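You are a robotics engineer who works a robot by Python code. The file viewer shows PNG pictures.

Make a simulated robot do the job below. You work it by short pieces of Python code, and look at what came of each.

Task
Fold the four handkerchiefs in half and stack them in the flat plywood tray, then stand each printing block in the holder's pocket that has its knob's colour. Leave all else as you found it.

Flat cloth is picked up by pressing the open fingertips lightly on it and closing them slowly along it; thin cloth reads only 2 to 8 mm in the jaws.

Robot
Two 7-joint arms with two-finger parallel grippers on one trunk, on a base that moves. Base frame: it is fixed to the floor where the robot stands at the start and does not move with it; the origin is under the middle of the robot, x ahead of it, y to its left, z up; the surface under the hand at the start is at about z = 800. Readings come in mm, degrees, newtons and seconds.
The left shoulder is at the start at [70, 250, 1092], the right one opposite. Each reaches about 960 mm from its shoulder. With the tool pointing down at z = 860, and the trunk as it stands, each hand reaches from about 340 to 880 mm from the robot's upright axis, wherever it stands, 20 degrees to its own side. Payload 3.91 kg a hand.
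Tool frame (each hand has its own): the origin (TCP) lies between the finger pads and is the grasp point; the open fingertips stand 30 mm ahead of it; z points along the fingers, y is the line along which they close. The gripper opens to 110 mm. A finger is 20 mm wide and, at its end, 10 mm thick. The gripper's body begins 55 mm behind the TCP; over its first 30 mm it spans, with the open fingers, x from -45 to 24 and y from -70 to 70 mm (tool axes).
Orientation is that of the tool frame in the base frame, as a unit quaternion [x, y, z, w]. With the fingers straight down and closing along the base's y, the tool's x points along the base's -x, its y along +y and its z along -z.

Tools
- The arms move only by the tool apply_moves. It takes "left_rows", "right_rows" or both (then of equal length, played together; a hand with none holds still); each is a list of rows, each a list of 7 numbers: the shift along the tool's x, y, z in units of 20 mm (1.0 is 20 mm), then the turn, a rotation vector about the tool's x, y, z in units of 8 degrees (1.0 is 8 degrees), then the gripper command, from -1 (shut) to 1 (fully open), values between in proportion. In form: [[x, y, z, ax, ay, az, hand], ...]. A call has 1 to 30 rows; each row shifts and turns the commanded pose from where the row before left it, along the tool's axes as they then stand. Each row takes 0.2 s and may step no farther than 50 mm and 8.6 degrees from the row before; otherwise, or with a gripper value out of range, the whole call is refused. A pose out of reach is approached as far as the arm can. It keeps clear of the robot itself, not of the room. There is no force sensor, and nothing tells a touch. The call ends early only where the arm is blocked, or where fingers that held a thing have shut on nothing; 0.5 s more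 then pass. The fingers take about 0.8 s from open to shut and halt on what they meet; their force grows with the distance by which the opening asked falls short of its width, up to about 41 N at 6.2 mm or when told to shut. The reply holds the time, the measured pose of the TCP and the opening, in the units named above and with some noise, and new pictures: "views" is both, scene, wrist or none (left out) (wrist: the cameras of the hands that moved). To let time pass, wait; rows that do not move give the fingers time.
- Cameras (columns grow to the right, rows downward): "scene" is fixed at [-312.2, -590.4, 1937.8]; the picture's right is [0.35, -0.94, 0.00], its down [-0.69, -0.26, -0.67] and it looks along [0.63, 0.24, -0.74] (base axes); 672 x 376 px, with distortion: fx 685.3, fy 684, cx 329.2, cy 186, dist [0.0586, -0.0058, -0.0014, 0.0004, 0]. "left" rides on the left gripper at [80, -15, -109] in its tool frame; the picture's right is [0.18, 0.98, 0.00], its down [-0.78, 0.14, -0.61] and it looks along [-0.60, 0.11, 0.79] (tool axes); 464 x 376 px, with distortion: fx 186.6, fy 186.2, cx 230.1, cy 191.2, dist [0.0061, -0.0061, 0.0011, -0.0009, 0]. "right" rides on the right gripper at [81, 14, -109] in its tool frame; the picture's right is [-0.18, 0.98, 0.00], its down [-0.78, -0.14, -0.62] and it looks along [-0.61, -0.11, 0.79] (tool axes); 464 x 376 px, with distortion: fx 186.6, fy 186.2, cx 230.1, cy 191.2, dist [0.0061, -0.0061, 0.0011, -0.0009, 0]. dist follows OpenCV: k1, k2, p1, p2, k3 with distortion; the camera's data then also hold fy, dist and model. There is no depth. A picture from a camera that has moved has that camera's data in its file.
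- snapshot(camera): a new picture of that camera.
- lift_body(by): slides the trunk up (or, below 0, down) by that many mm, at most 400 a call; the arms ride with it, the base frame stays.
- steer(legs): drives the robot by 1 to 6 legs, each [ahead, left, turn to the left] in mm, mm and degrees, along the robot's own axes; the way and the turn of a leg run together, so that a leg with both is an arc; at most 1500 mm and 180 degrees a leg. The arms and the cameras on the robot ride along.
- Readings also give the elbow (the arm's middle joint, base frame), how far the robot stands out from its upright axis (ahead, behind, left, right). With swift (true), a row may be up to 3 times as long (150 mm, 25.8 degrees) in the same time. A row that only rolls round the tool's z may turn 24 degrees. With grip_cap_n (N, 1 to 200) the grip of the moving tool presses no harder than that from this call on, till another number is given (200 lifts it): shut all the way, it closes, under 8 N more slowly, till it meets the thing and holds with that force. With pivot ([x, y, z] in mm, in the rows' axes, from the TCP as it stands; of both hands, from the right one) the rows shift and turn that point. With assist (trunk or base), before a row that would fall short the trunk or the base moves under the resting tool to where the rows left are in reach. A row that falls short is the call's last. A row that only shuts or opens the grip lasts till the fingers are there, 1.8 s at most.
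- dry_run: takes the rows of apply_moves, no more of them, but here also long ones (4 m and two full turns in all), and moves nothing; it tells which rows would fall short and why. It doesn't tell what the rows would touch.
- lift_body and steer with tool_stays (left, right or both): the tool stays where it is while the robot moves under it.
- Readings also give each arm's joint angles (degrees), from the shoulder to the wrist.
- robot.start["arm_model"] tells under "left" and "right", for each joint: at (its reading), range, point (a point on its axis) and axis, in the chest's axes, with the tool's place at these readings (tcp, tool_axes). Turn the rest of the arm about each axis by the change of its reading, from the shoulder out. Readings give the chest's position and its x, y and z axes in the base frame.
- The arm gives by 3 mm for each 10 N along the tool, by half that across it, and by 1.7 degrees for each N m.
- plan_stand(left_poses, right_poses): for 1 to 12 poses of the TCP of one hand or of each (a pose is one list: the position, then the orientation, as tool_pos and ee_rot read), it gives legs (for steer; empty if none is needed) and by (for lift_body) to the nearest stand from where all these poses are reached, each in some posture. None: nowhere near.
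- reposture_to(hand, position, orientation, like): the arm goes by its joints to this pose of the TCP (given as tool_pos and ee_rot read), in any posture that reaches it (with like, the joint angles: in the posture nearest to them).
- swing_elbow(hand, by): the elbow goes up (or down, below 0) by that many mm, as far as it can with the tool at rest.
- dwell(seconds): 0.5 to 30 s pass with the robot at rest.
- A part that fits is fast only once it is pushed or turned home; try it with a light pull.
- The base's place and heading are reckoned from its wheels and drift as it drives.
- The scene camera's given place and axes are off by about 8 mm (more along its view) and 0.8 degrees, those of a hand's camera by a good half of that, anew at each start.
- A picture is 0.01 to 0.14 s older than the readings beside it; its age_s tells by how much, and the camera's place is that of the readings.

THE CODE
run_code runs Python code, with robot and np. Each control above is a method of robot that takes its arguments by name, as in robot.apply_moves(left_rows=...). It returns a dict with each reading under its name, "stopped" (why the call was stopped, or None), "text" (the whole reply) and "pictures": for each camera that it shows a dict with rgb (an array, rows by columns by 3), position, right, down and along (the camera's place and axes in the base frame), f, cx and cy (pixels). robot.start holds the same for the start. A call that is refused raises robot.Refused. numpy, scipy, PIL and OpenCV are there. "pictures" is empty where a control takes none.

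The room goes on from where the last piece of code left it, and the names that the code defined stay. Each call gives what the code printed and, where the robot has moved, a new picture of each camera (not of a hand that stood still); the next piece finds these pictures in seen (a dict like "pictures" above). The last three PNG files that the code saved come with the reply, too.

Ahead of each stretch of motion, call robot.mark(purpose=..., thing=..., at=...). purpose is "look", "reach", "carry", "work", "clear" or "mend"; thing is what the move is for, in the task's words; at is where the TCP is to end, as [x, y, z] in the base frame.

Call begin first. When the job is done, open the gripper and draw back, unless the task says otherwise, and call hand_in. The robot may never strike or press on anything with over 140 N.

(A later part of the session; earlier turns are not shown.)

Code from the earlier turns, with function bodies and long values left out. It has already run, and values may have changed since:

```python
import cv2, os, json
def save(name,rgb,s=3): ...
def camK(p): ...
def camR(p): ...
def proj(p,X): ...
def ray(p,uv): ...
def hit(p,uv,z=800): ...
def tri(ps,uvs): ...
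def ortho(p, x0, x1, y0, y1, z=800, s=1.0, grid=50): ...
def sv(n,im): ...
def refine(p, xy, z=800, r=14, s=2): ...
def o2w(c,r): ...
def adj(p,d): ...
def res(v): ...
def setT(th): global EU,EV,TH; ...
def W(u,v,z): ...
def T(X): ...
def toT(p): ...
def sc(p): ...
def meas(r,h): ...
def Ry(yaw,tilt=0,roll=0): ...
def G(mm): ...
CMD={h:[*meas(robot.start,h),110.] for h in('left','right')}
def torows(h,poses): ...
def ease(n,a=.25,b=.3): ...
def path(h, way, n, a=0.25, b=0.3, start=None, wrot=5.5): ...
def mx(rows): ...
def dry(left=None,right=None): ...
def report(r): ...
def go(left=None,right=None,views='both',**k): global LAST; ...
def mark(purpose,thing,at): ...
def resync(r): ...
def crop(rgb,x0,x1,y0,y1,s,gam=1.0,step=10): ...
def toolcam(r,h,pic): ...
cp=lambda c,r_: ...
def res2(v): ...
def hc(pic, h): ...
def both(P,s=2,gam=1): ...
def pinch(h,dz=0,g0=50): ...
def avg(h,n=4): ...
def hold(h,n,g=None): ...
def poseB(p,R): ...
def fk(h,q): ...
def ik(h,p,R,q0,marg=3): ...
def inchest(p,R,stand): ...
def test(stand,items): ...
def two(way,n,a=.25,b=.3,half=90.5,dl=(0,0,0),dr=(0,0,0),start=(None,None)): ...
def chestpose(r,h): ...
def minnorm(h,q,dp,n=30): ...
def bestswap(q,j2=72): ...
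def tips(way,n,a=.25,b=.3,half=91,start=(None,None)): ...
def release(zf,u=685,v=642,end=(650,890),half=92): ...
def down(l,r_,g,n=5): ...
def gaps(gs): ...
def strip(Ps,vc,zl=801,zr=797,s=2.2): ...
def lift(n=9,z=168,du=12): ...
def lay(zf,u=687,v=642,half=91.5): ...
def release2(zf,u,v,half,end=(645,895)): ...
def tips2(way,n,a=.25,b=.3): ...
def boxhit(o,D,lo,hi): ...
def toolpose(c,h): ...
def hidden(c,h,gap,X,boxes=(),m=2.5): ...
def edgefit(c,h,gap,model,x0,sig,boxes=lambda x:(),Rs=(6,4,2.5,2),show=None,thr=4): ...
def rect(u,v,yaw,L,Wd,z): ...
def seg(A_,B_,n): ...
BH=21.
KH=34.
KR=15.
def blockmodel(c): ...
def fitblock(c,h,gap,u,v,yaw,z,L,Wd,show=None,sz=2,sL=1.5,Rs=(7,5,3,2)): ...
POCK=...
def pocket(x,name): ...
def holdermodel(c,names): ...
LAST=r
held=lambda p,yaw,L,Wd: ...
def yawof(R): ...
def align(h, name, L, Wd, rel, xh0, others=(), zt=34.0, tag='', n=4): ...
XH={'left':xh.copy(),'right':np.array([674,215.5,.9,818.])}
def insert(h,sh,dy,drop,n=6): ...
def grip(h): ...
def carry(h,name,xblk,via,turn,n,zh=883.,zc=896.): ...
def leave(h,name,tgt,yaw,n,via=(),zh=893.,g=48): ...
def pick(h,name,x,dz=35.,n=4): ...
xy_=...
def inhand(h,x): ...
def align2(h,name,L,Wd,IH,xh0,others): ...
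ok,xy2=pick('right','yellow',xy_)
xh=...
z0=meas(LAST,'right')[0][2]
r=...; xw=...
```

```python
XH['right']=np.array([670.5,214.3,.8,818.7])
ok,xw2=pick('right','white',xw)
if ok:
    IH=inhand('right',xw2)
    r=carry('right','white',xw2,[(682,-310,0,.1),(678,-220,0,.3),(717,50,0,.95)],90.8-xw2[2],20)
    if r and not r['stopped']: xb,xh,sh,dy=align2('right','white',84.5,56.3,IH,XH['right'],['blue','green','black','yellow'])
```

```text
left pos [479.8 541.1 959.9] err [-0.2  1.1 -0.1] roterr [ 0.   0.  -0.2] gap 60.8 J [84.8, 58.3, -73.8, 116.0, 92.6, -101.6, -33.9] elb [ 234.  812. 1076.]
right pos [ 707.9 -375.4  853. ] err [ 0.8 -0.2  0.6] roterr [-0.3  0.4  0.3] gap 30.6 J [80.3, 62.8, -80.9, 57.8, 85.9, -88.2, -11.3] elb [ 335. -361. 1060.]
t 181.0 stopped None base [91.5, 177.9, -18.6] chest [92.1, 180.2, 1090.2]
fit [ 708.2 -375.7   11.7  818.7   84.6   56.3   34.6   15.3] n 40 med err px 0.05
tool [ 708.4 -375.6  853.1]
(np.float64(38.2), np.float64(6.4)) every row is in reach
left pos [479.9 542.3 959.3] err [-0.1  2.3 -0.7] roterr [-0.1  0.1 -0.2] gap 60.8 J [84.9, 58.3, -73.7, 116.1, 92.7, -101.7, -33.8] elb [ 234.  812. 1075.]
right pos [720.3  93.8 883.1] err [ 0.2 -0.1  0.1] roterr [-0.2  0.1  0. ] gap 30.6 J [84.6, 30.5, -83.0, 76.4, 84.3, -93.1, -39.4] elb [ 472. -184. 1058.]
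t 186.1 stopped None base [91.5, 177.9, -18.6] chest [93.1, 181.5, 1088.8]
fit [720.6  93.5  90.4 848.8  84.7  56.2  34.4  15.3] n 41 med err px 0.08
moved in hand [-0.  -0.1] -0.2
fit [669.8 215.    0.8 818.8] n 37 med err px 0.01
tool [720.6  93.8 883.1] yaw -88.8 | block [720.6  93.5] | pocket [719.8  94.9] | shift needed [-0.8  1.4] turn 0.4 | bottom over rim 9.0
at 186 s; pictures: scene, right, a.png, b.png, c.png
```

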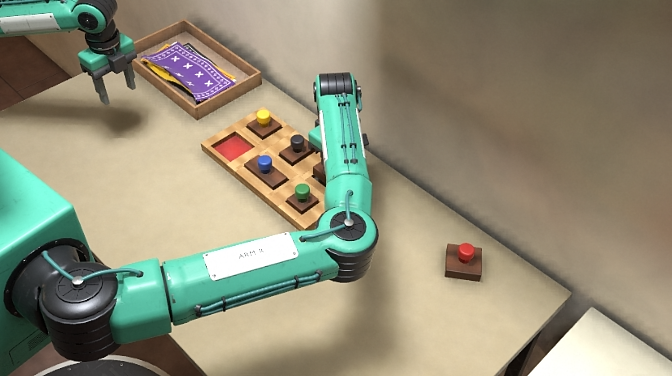

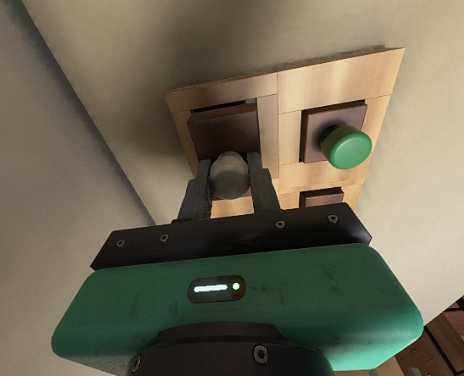

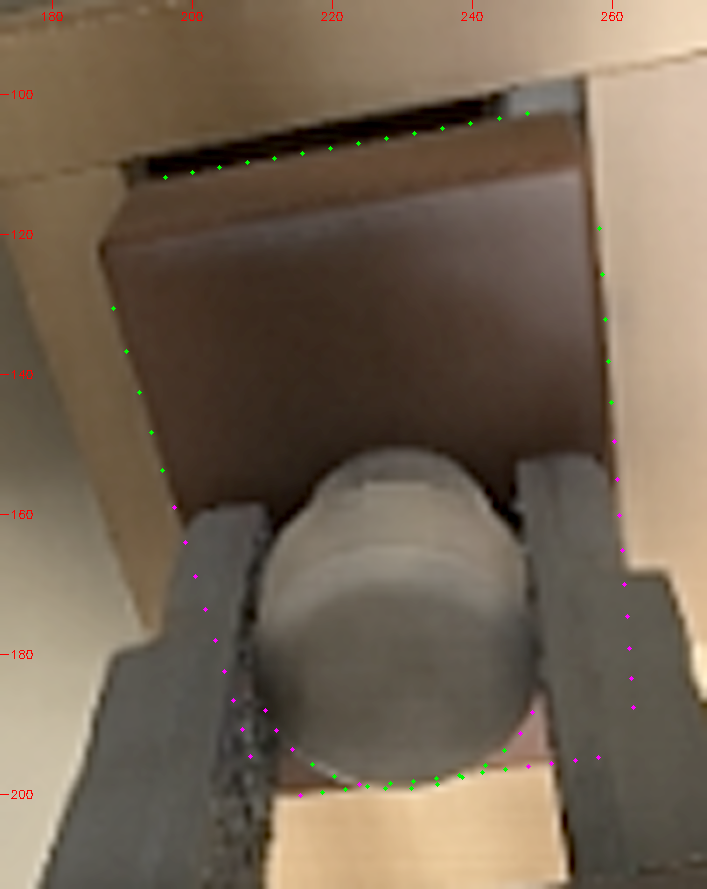

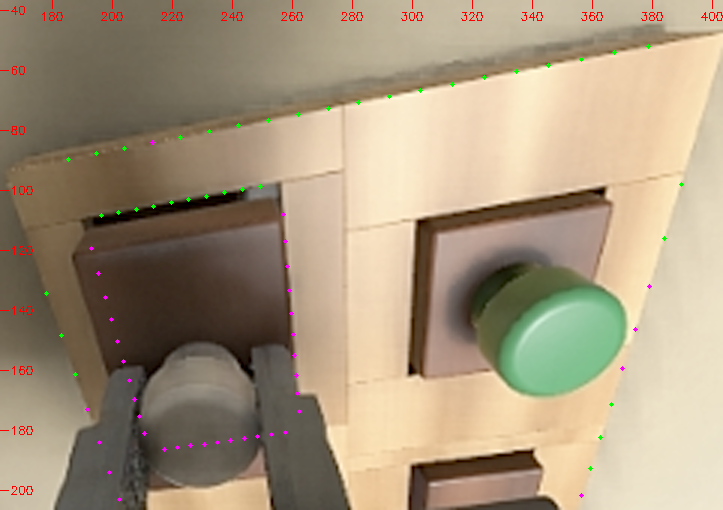

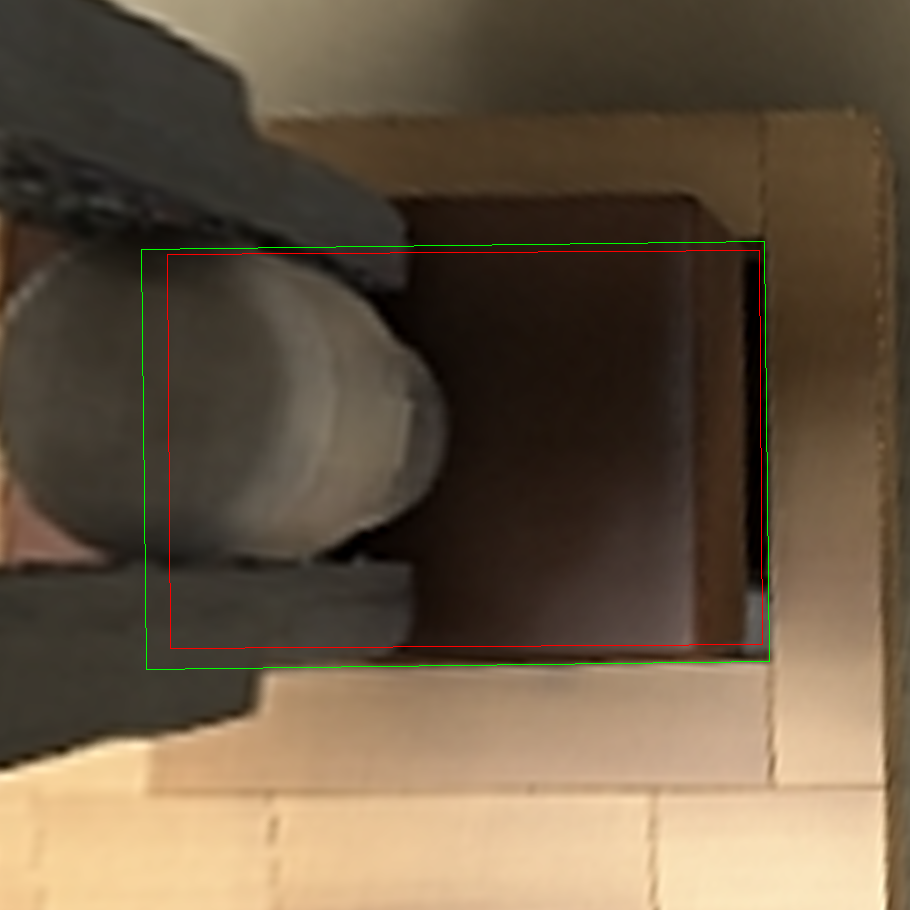

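```python
z0=meas(LAST,'right')[0][2]
r=insert('right',np.array([-.8,1.1]),.3,21.5)
if z0-meas(r,'right')[0][2]>17.5 and not r['stopped']:
    r=leave('right','red',(763,-245.5),-142,15,[(730,20,914,.2),(758,-205,908,.92)])
    c=hc(avg('right',4),'right'); xr_=fitblock(c,'right',48.5,763,-245.5,38,818.5,70,70,'b.png',sz=1,Rs=(8,5,3,2)); print(toolpose(c,'right')[0])
```

```text
left pos [479.4 542.4 959.6] err [-0.6  2.4 -0.4] roterr [-0.1  0.1 -0.2] gap 60.8 J [84.9, 58.3, -73.7, 116.1, 92.7, -101.7, -33.8] elb [ 234.  812. 1075.]
right pos [719.5  95.3 863.3] err [0.2 0.3 1.8] roterr [-0.2 -0.   0.2] gap 30.6 J [82.9, 30.4, -83.3, 76.3, 83.2, -91.5, -39.9] elb [ 471. -184. 1048.]
t 187.6 stopped None base [91.5, 177.9, -18.6] chest [92.6, 181.8, 1088.9]
went down 19.8 of 21.5
(np.float64(41.9), np.float64(5.9)) every row is in reach
left pos [480.1 541.4 959.7] err [ 0.1  1.4 -0.3] roterr [-0.1  0.1 -0.2] gap 60.8 J [85.8, 58.5, -75.2, 116.1, 92.9, -100.8, -33.9] elb [ 233.  813. 1080.]
right pos [ 763.7 -245.1  893.1] err [0.7 0.4 0.1] roterr [-0.1 -0.1  0.2] gap 47.6 J [84.7, 51.7, -80.7, 58.8, 84.4, -92.5, -25.2] elb [ 395. -309. 1071.]
t 191.9 stopped None base [91.5, 177.9, -18.6] chest [92.6, 180.5, 1091.0]
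fit [ 762.8 -244.5   37.6  818.7   70.3   70.3   34.2   15.4] n 57 med err px 0.05
[ 764.09 -245.25  893.34]
at 192 s; pictures: scene, right, a.png, b.png
```

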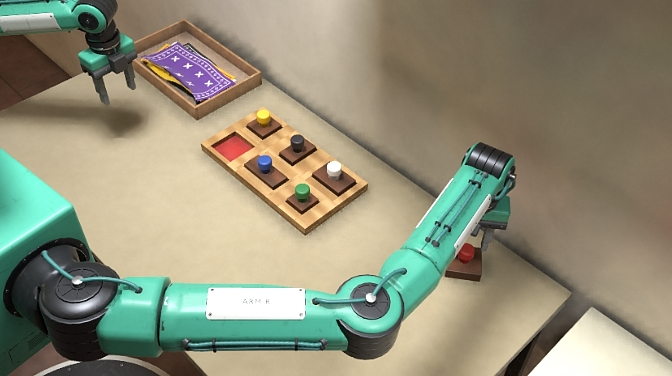

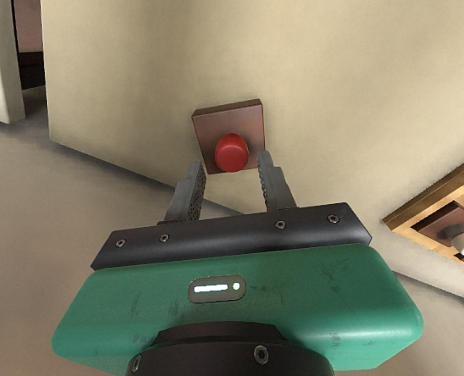

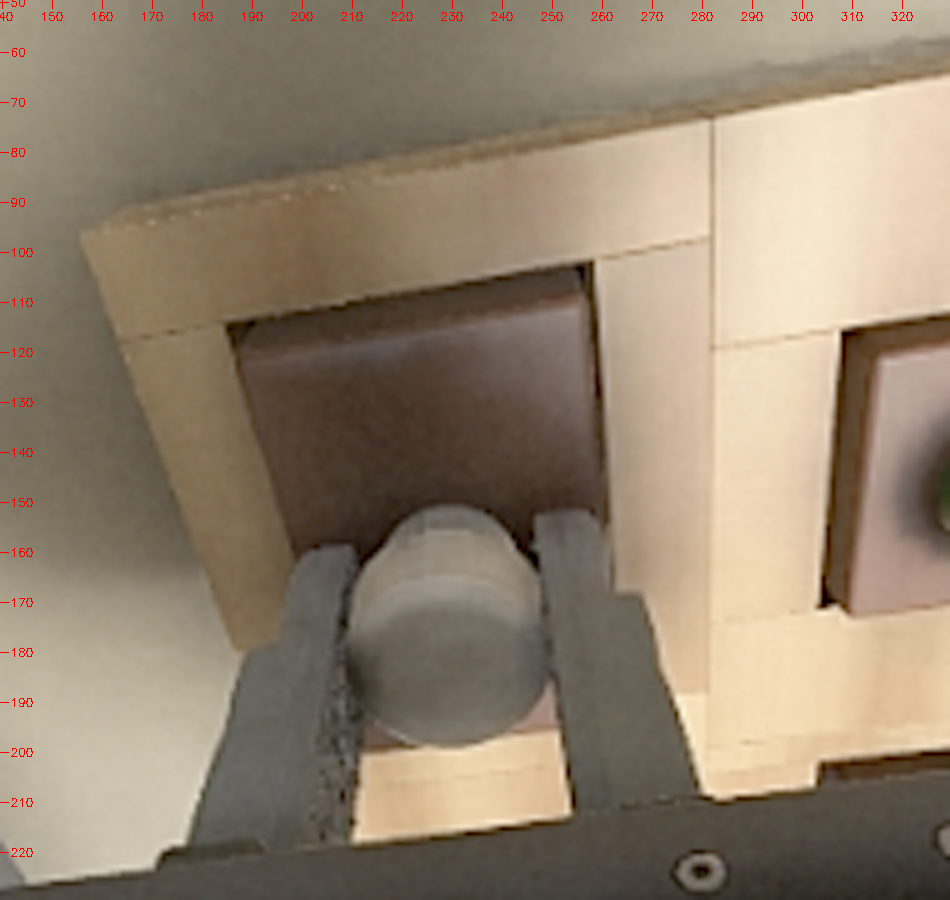

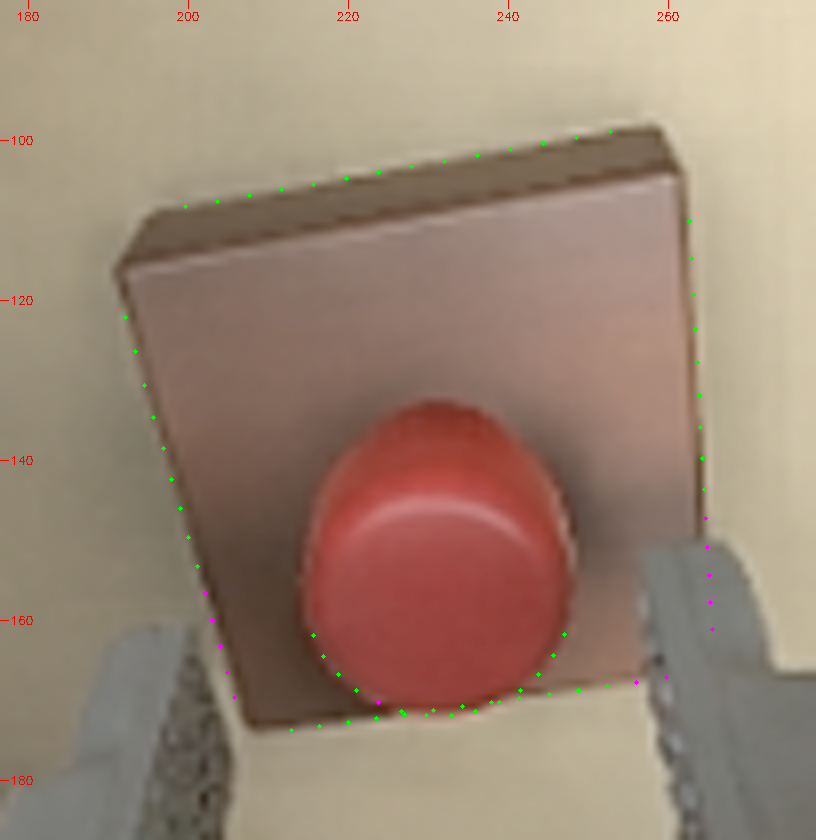

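```python
XH['right']=np.array([670.3,212.2,.75,819.2])
ok,xr2=pick('right','red',xr_)
if ok:
    IH=inhand('right',xr2)
    r=carry('right','red',xr2,[(735,-150,915,.15),(685,20,936,.5),(632,255,936,.95),(621,326,912,1)],.75-xr2[2],22)
    if r and not r['stopped']: xb,xh,sh,dy=align2('right','red',70.3,70.3,IH,XH['right'],['blue','green','black','yellow','white'])
```

```text
left pos [480.  541.6 959.7] err [-0.   1.6 -0.3] roterr [-0.1  0.1 -0.2] gap 60.8 J [85.8, 58.5, -75.2, 116.1, 92.9, -100.8, -33.9] elb [ 233.  813. 1080.]
right pos [ 763.1 -244.9  854.4] err [ 1.  -0.1  0.8] roterr [-0.1 -0.1  0.3] gap 30.6 J [81.1, 51.5, -80.4, 58.6, 83.8, -89.1, -25.3] elb [ 393. -309. 1054.]
t 193.7 stopped None base [91.5, 177.9, -18.6] chest [92.6, 180.6, 1091.0]
fit [ 763.1 -245.1   37.4  818.8   70.5   70.2   34.5   15. ] n 42 med err px 0.01
tool [ 763.1 -244.9  854.4]
(np.float64(43.4), np.float64(2.9)) every row is in reach
left pos [479.8 542.9 959.3] err [-0.2  2.9 -0.7] roterr [-0.1  0.1 -0.2] gap 60.8 J [84.2, 58.2, -73.1, 116.2, 92.4, -102.0, -33.7] elb [ 233.  812. 1074.]
right pos [618.8 333.6 881.7] err [-1.8  1.1 -1.3] roterr [-0.1 -0.   0.3] gap 30.6 J [84.0, 6.4, -83.6, 75.5, 82.6, -94.0, 73.1] elb [ 499.  -19. 1051.]
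t 198.6 stopped None base [91.5, 177.9, -18.6] chest [93.3, 182.3, 1090.0]
fit [618.1 333.   -0.  846.3  70.4  70.3  34.4  15.3] n 28 med err px 0.09
moved in hand [-0.8 -0.5] -0.8
fit [672.1 210.9   0.7 816.8] n 28 med err px 0.05
tool [619.1 333.7 881.9] yaw -178.3 | block [618.1 333. ] | pocket [622.3 331.1] | shift needed [ 4.2 -1.9] turn 0.7 | bottom over rim 8.5
at 199 s; pictures: scene, right, a.png, b.png, c.png
```

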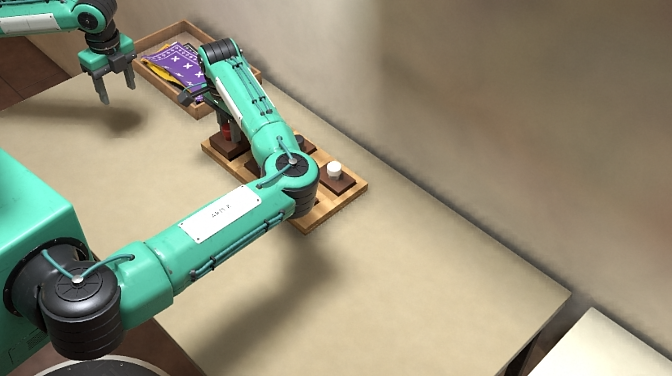

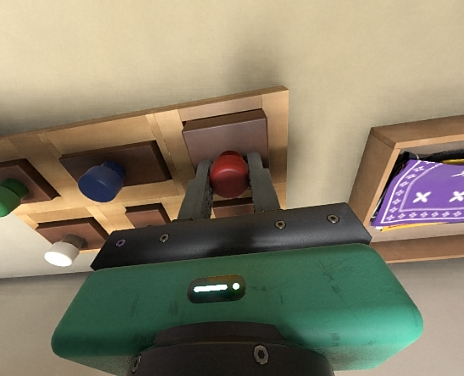

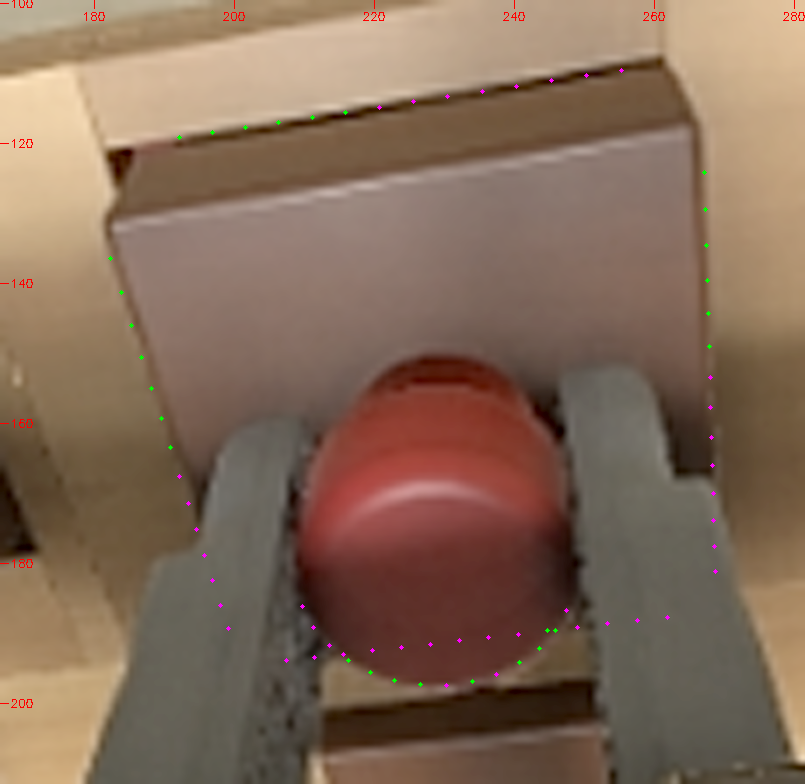

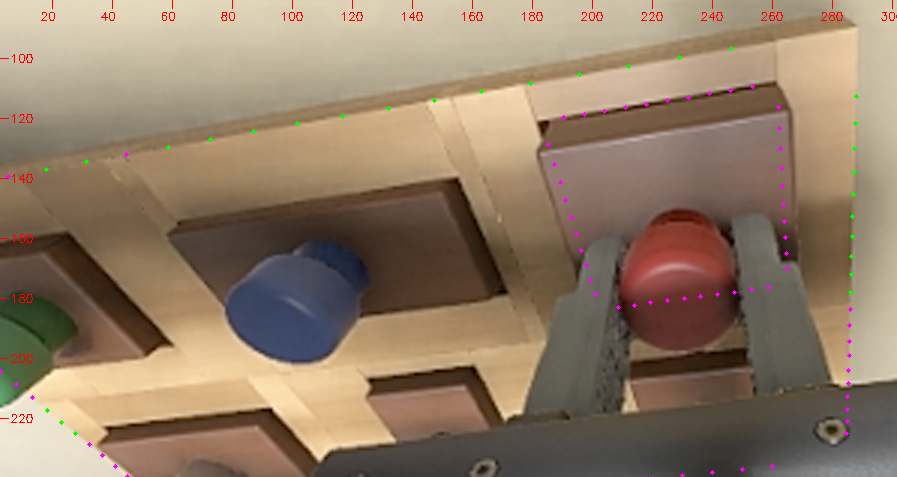

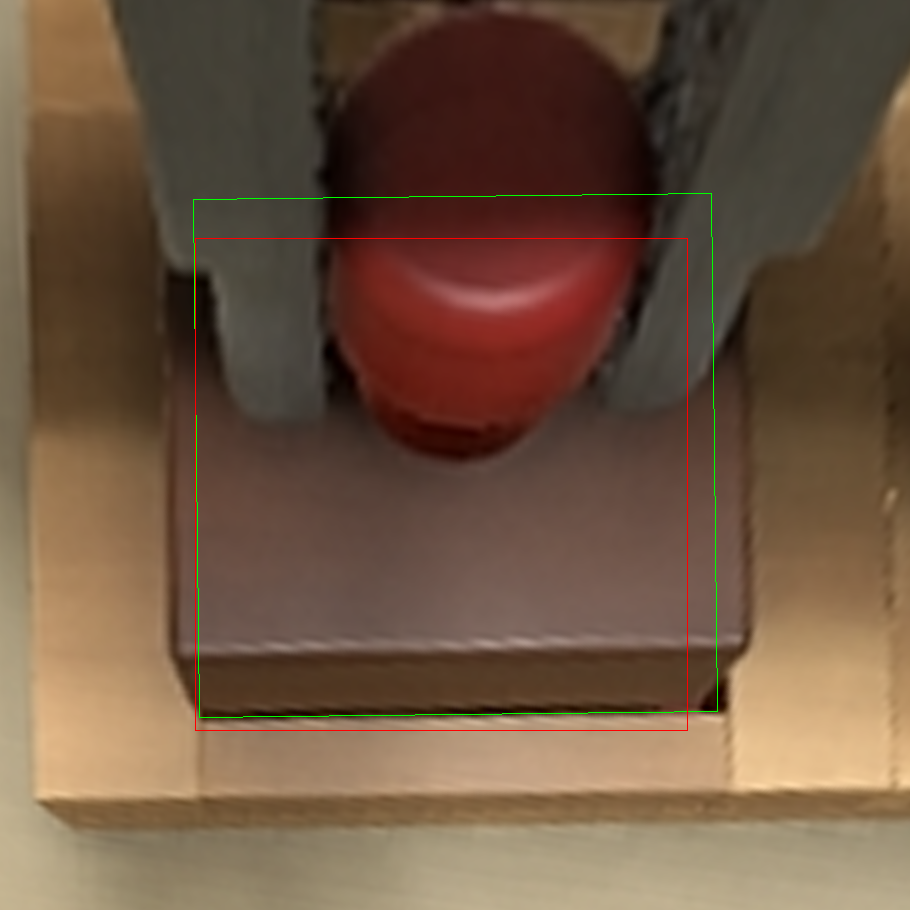

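```python
z0=meas(LAST,'right')[0][2]
r=insert('right',np.array([2.6,-2.8]),-.3,19.5)
```

```text
left pos [479.8 542.9 959.3] err [-0.2  2.9 -0.7] roterr [-0.1  0.1 -0.2] gap 60.8 J [84.2, 58.2, -73.1, 116.2, 92.4, -102.0, -33.8] elb [ 233.  812. 1074.]
right pos [623.2 330.9 864.9] err [0.1 1.2 1.4] roterr [-0.2  0.1  0.2] gap 30.6 J [82.7, 6.5, -84.1, 74.7, 81.5, -93.0, 72.7] elb [ 497.  -20. 1042.]
t 199.9 stopped None base [91.5, 177.9, -18.6] chest [93.3, 182.3, 1090.1]
went down 16.8 of 19.5
at 200 s; pictures: scene, right, a.png
```

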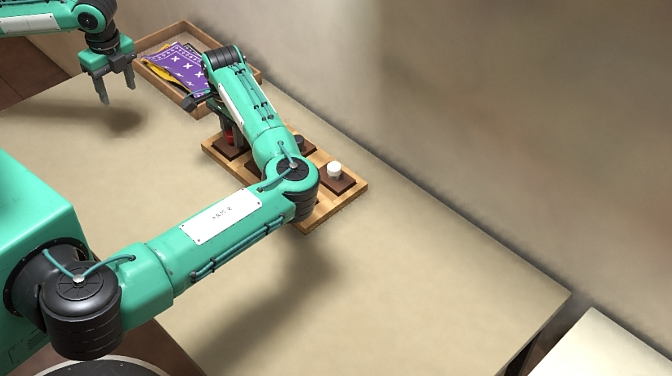

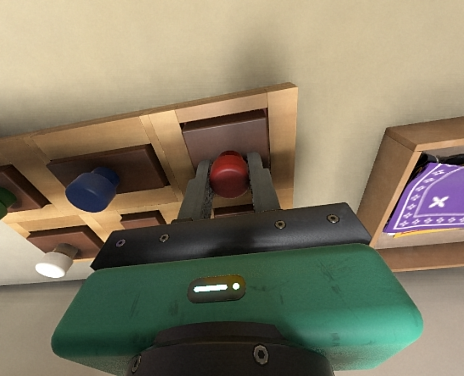

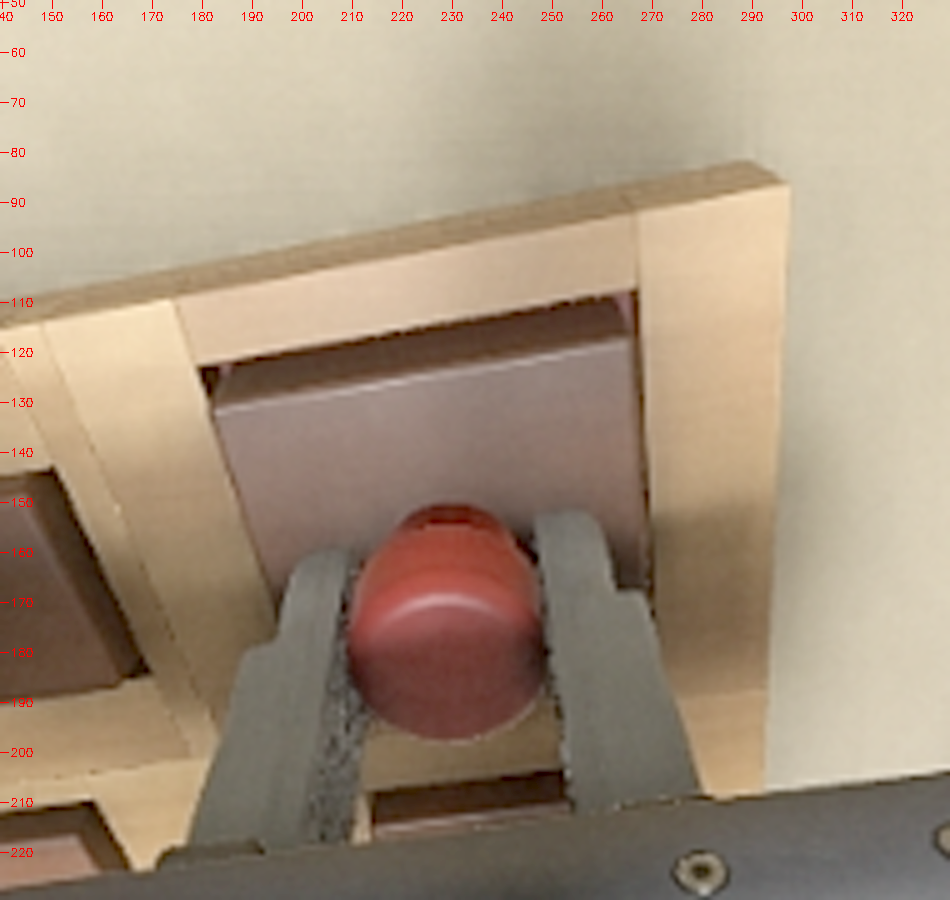

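```python
p,R,_=CMD['right']
mark('clear','red printing block',(440,170,990))
pr=[(p+[0,0,2.5],R,39),(p+[0,0,5],R,48)]
pr+=path('right',[(p+[0,0,48],R,52),((540,270,965),Ry(-178),85),((440,170,990),Ry(-175),110)],11,.3,.4,start=pr[-1])
pl=[(CMD['left'][0].copy(),CMD['left'][1],g) for g in np.linspace(64,110,len(pr))]
d=dry(pl,pr)
if 'every row' in d['text']:
    r=go(pl,pr)
    Sf=avg('scene',5); sv('a.png',crop(Sf['rgb'],100,390,5,245,6,.9))
    sv('b.png',ortho(sc(Sf),540,880,0,860,826,2.1,0))
    xs2=edgefit(sc(Sf),None,0,holdermodel(sc(Sf),[]),[674,206.7,.2,820],[20,20,3,.3],Rs=(1.5,1.5))
```

```text
{'left_rows': (13, (np.float64(0.0), np.float64(0.0))), 'right_rows': (13, (np.float64(45.5), np.float64(0.8)))}
every row is in reach
left pos [480.  541.1 959.6] err [ 0.   1.1 -0.4] roterr [-0.2 -0.1  0.3] gap 109.8 J [86.8, 58.3, -75.2, 116.0, 93.7, -101.3, -33.2] elb [ 234.  812. 1076.]
right pos [440.5 169.6 989.2] err [ 0.5 -0.4 -0.8] roterr [-0.3  0.1  0.2] gap 108.6 J [93.2, 31.8, -76.9, 122.5, 100.1, -101.0, 93.1] elb [ 469. -193. 1108.]
t 203.7 stopped None base [91.5, 177.9, -18.6] chest [92.6, 181.7, 1083.5]
fit [673.6 206.7   0.2 820. ] n 67 med err px 0.18
at 204 s; pictures: scene, right, left, a.png, b.png
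```

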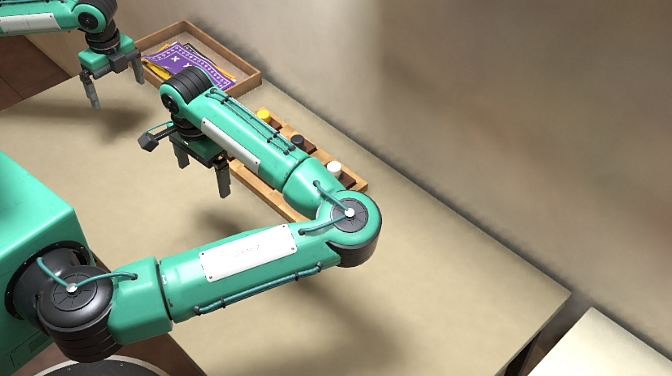

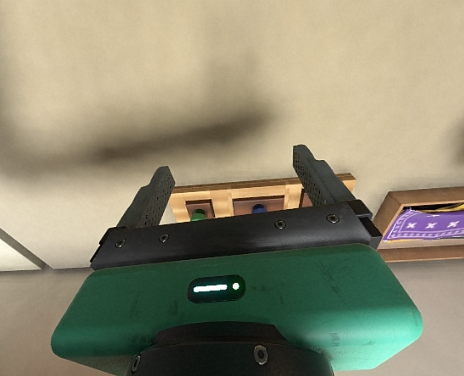

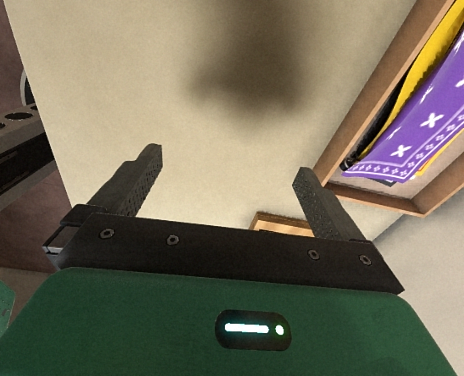

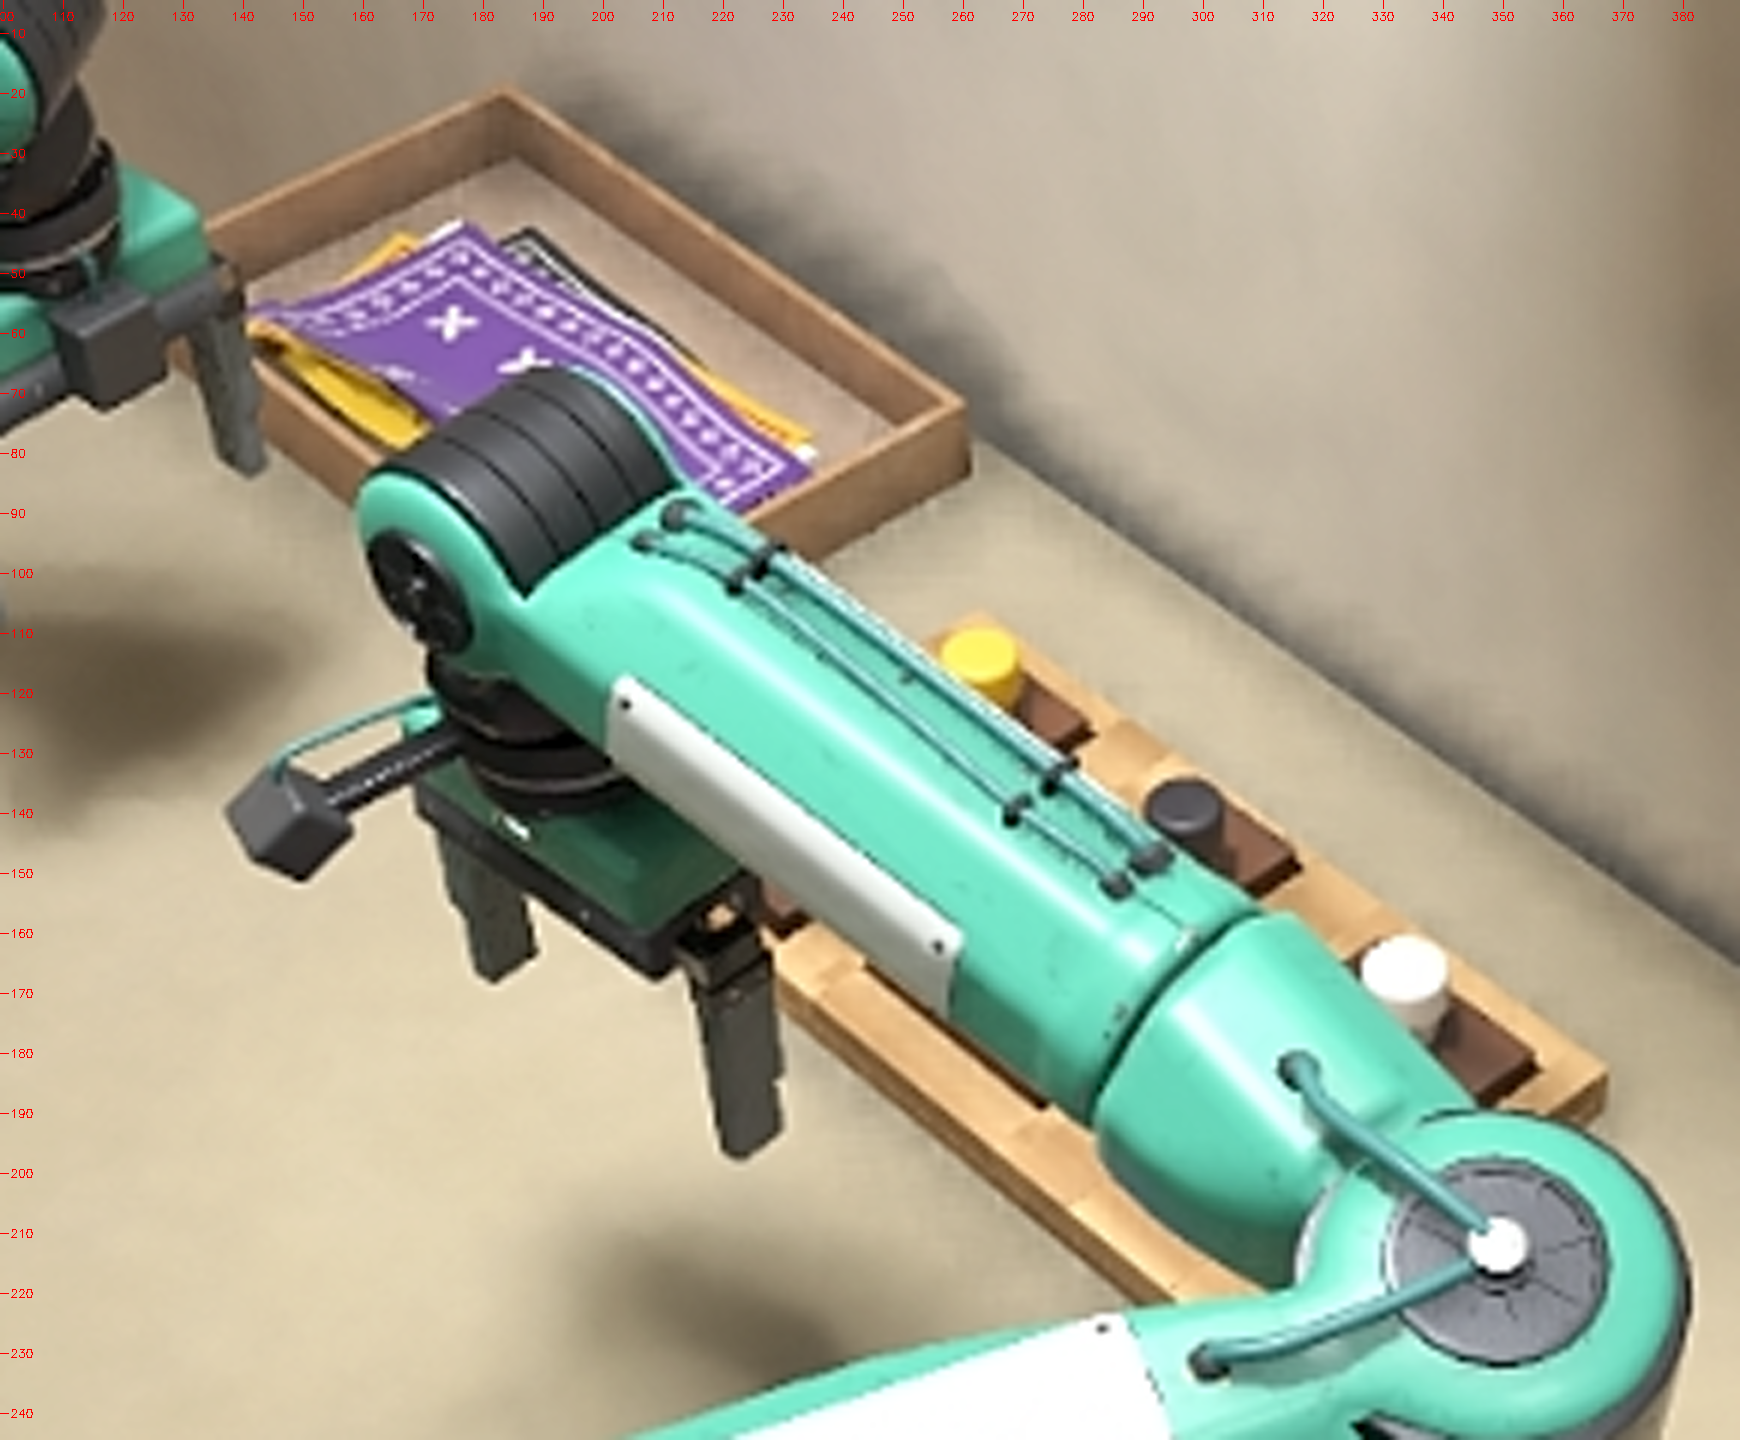

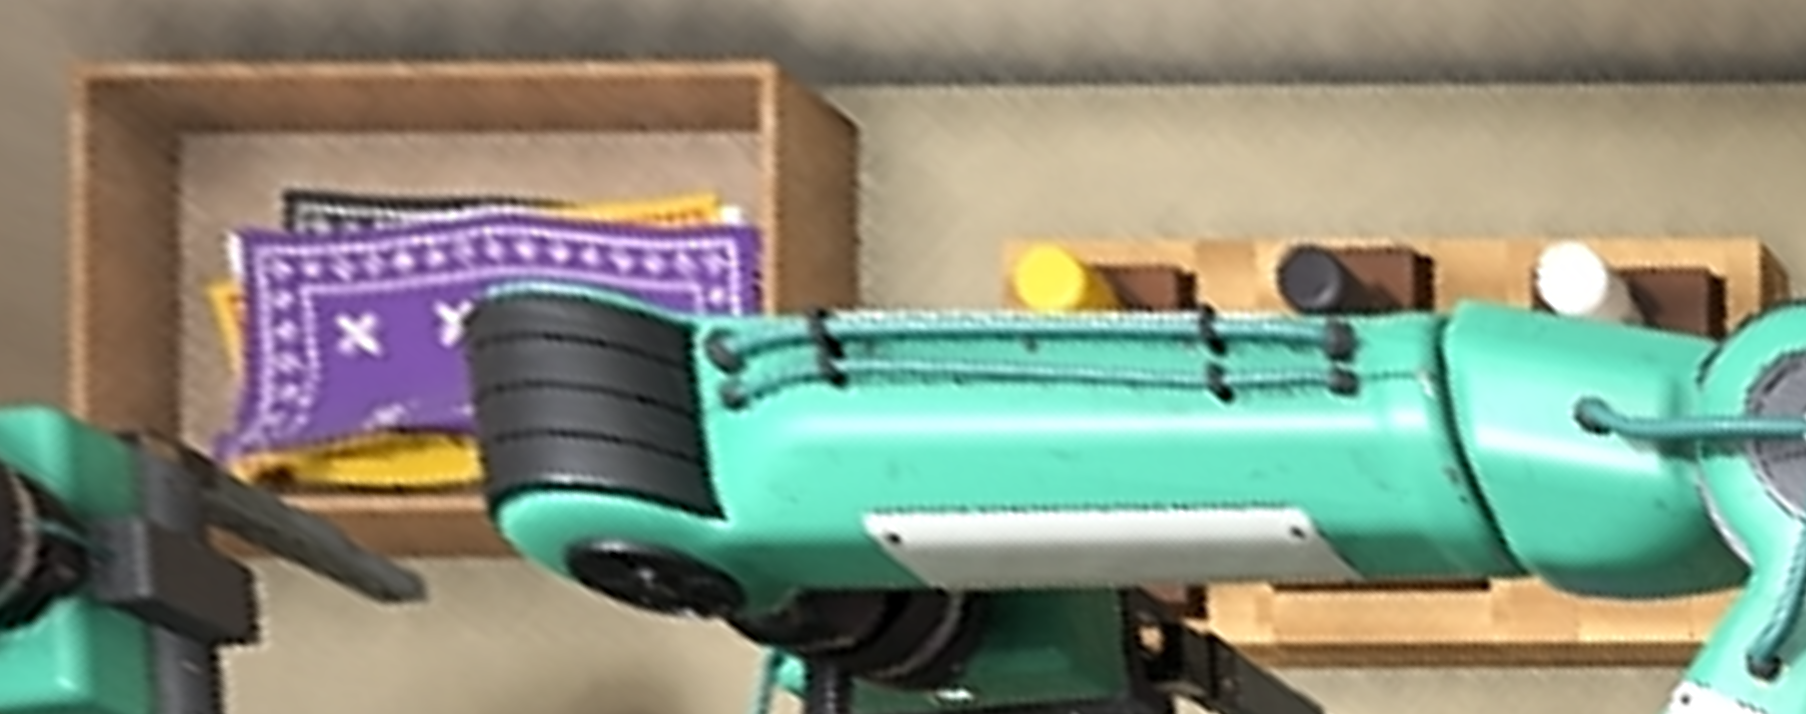

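```python
Bf=avg('right',5); c=hc(Bf,'right')
im=crop(Bf['rgb'],160,380,160,235,8,.8)
for nm,(L,Wd) in(('red',(70.3,70.3)),('blue',(43.5,100.5)),('green',(50,50))):
    q=pocket(np.array([671,212.5,.75,819]),nm)
    for uv in proj(c,rect(*q,.75,L,Wd,829)): cv2.circle(im,(int((uv[0]-160+.5)*8),int((uv[1]-160+.5)*8)),4,(0,255,0),1)
sv('a.png',im)
```

```text
at 204 s; pictures: a.png
```

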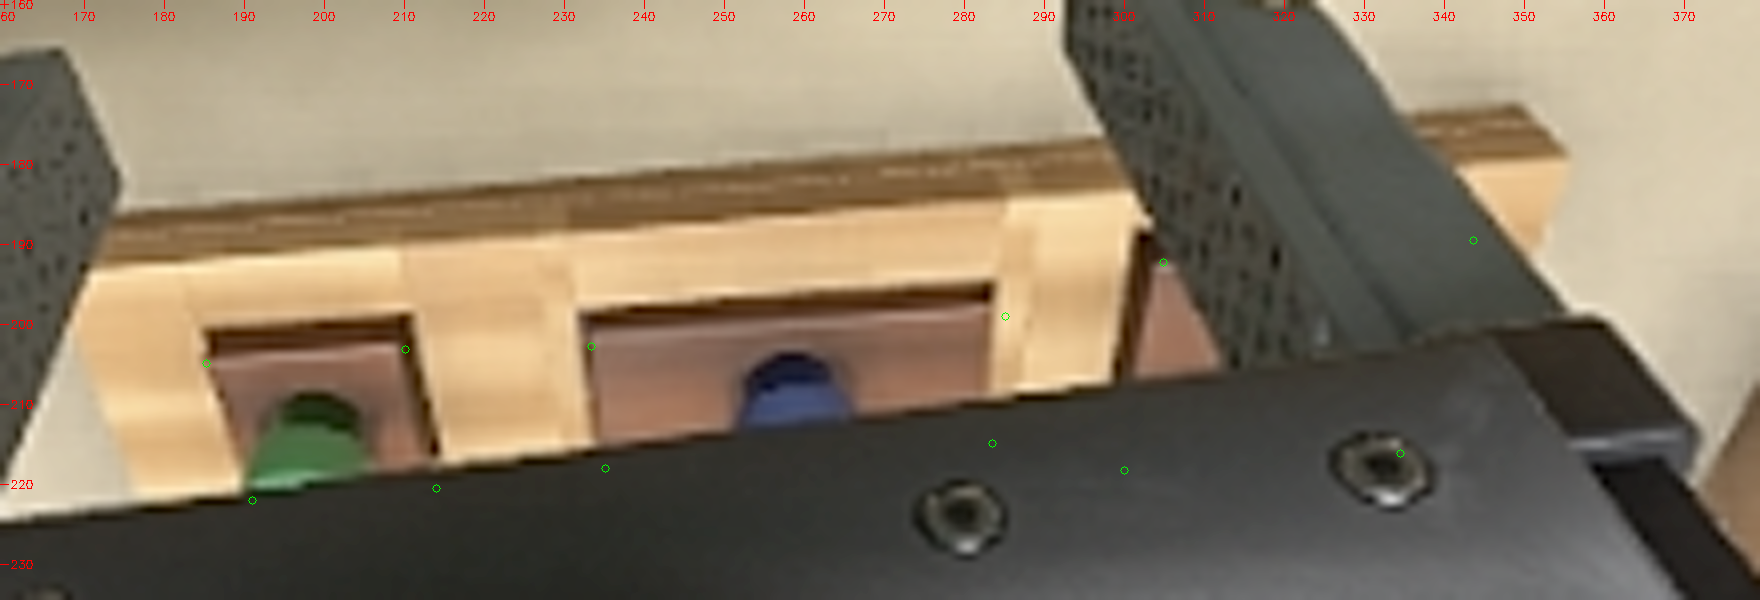

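Request:
hand_in()

```text
Handed in.
```

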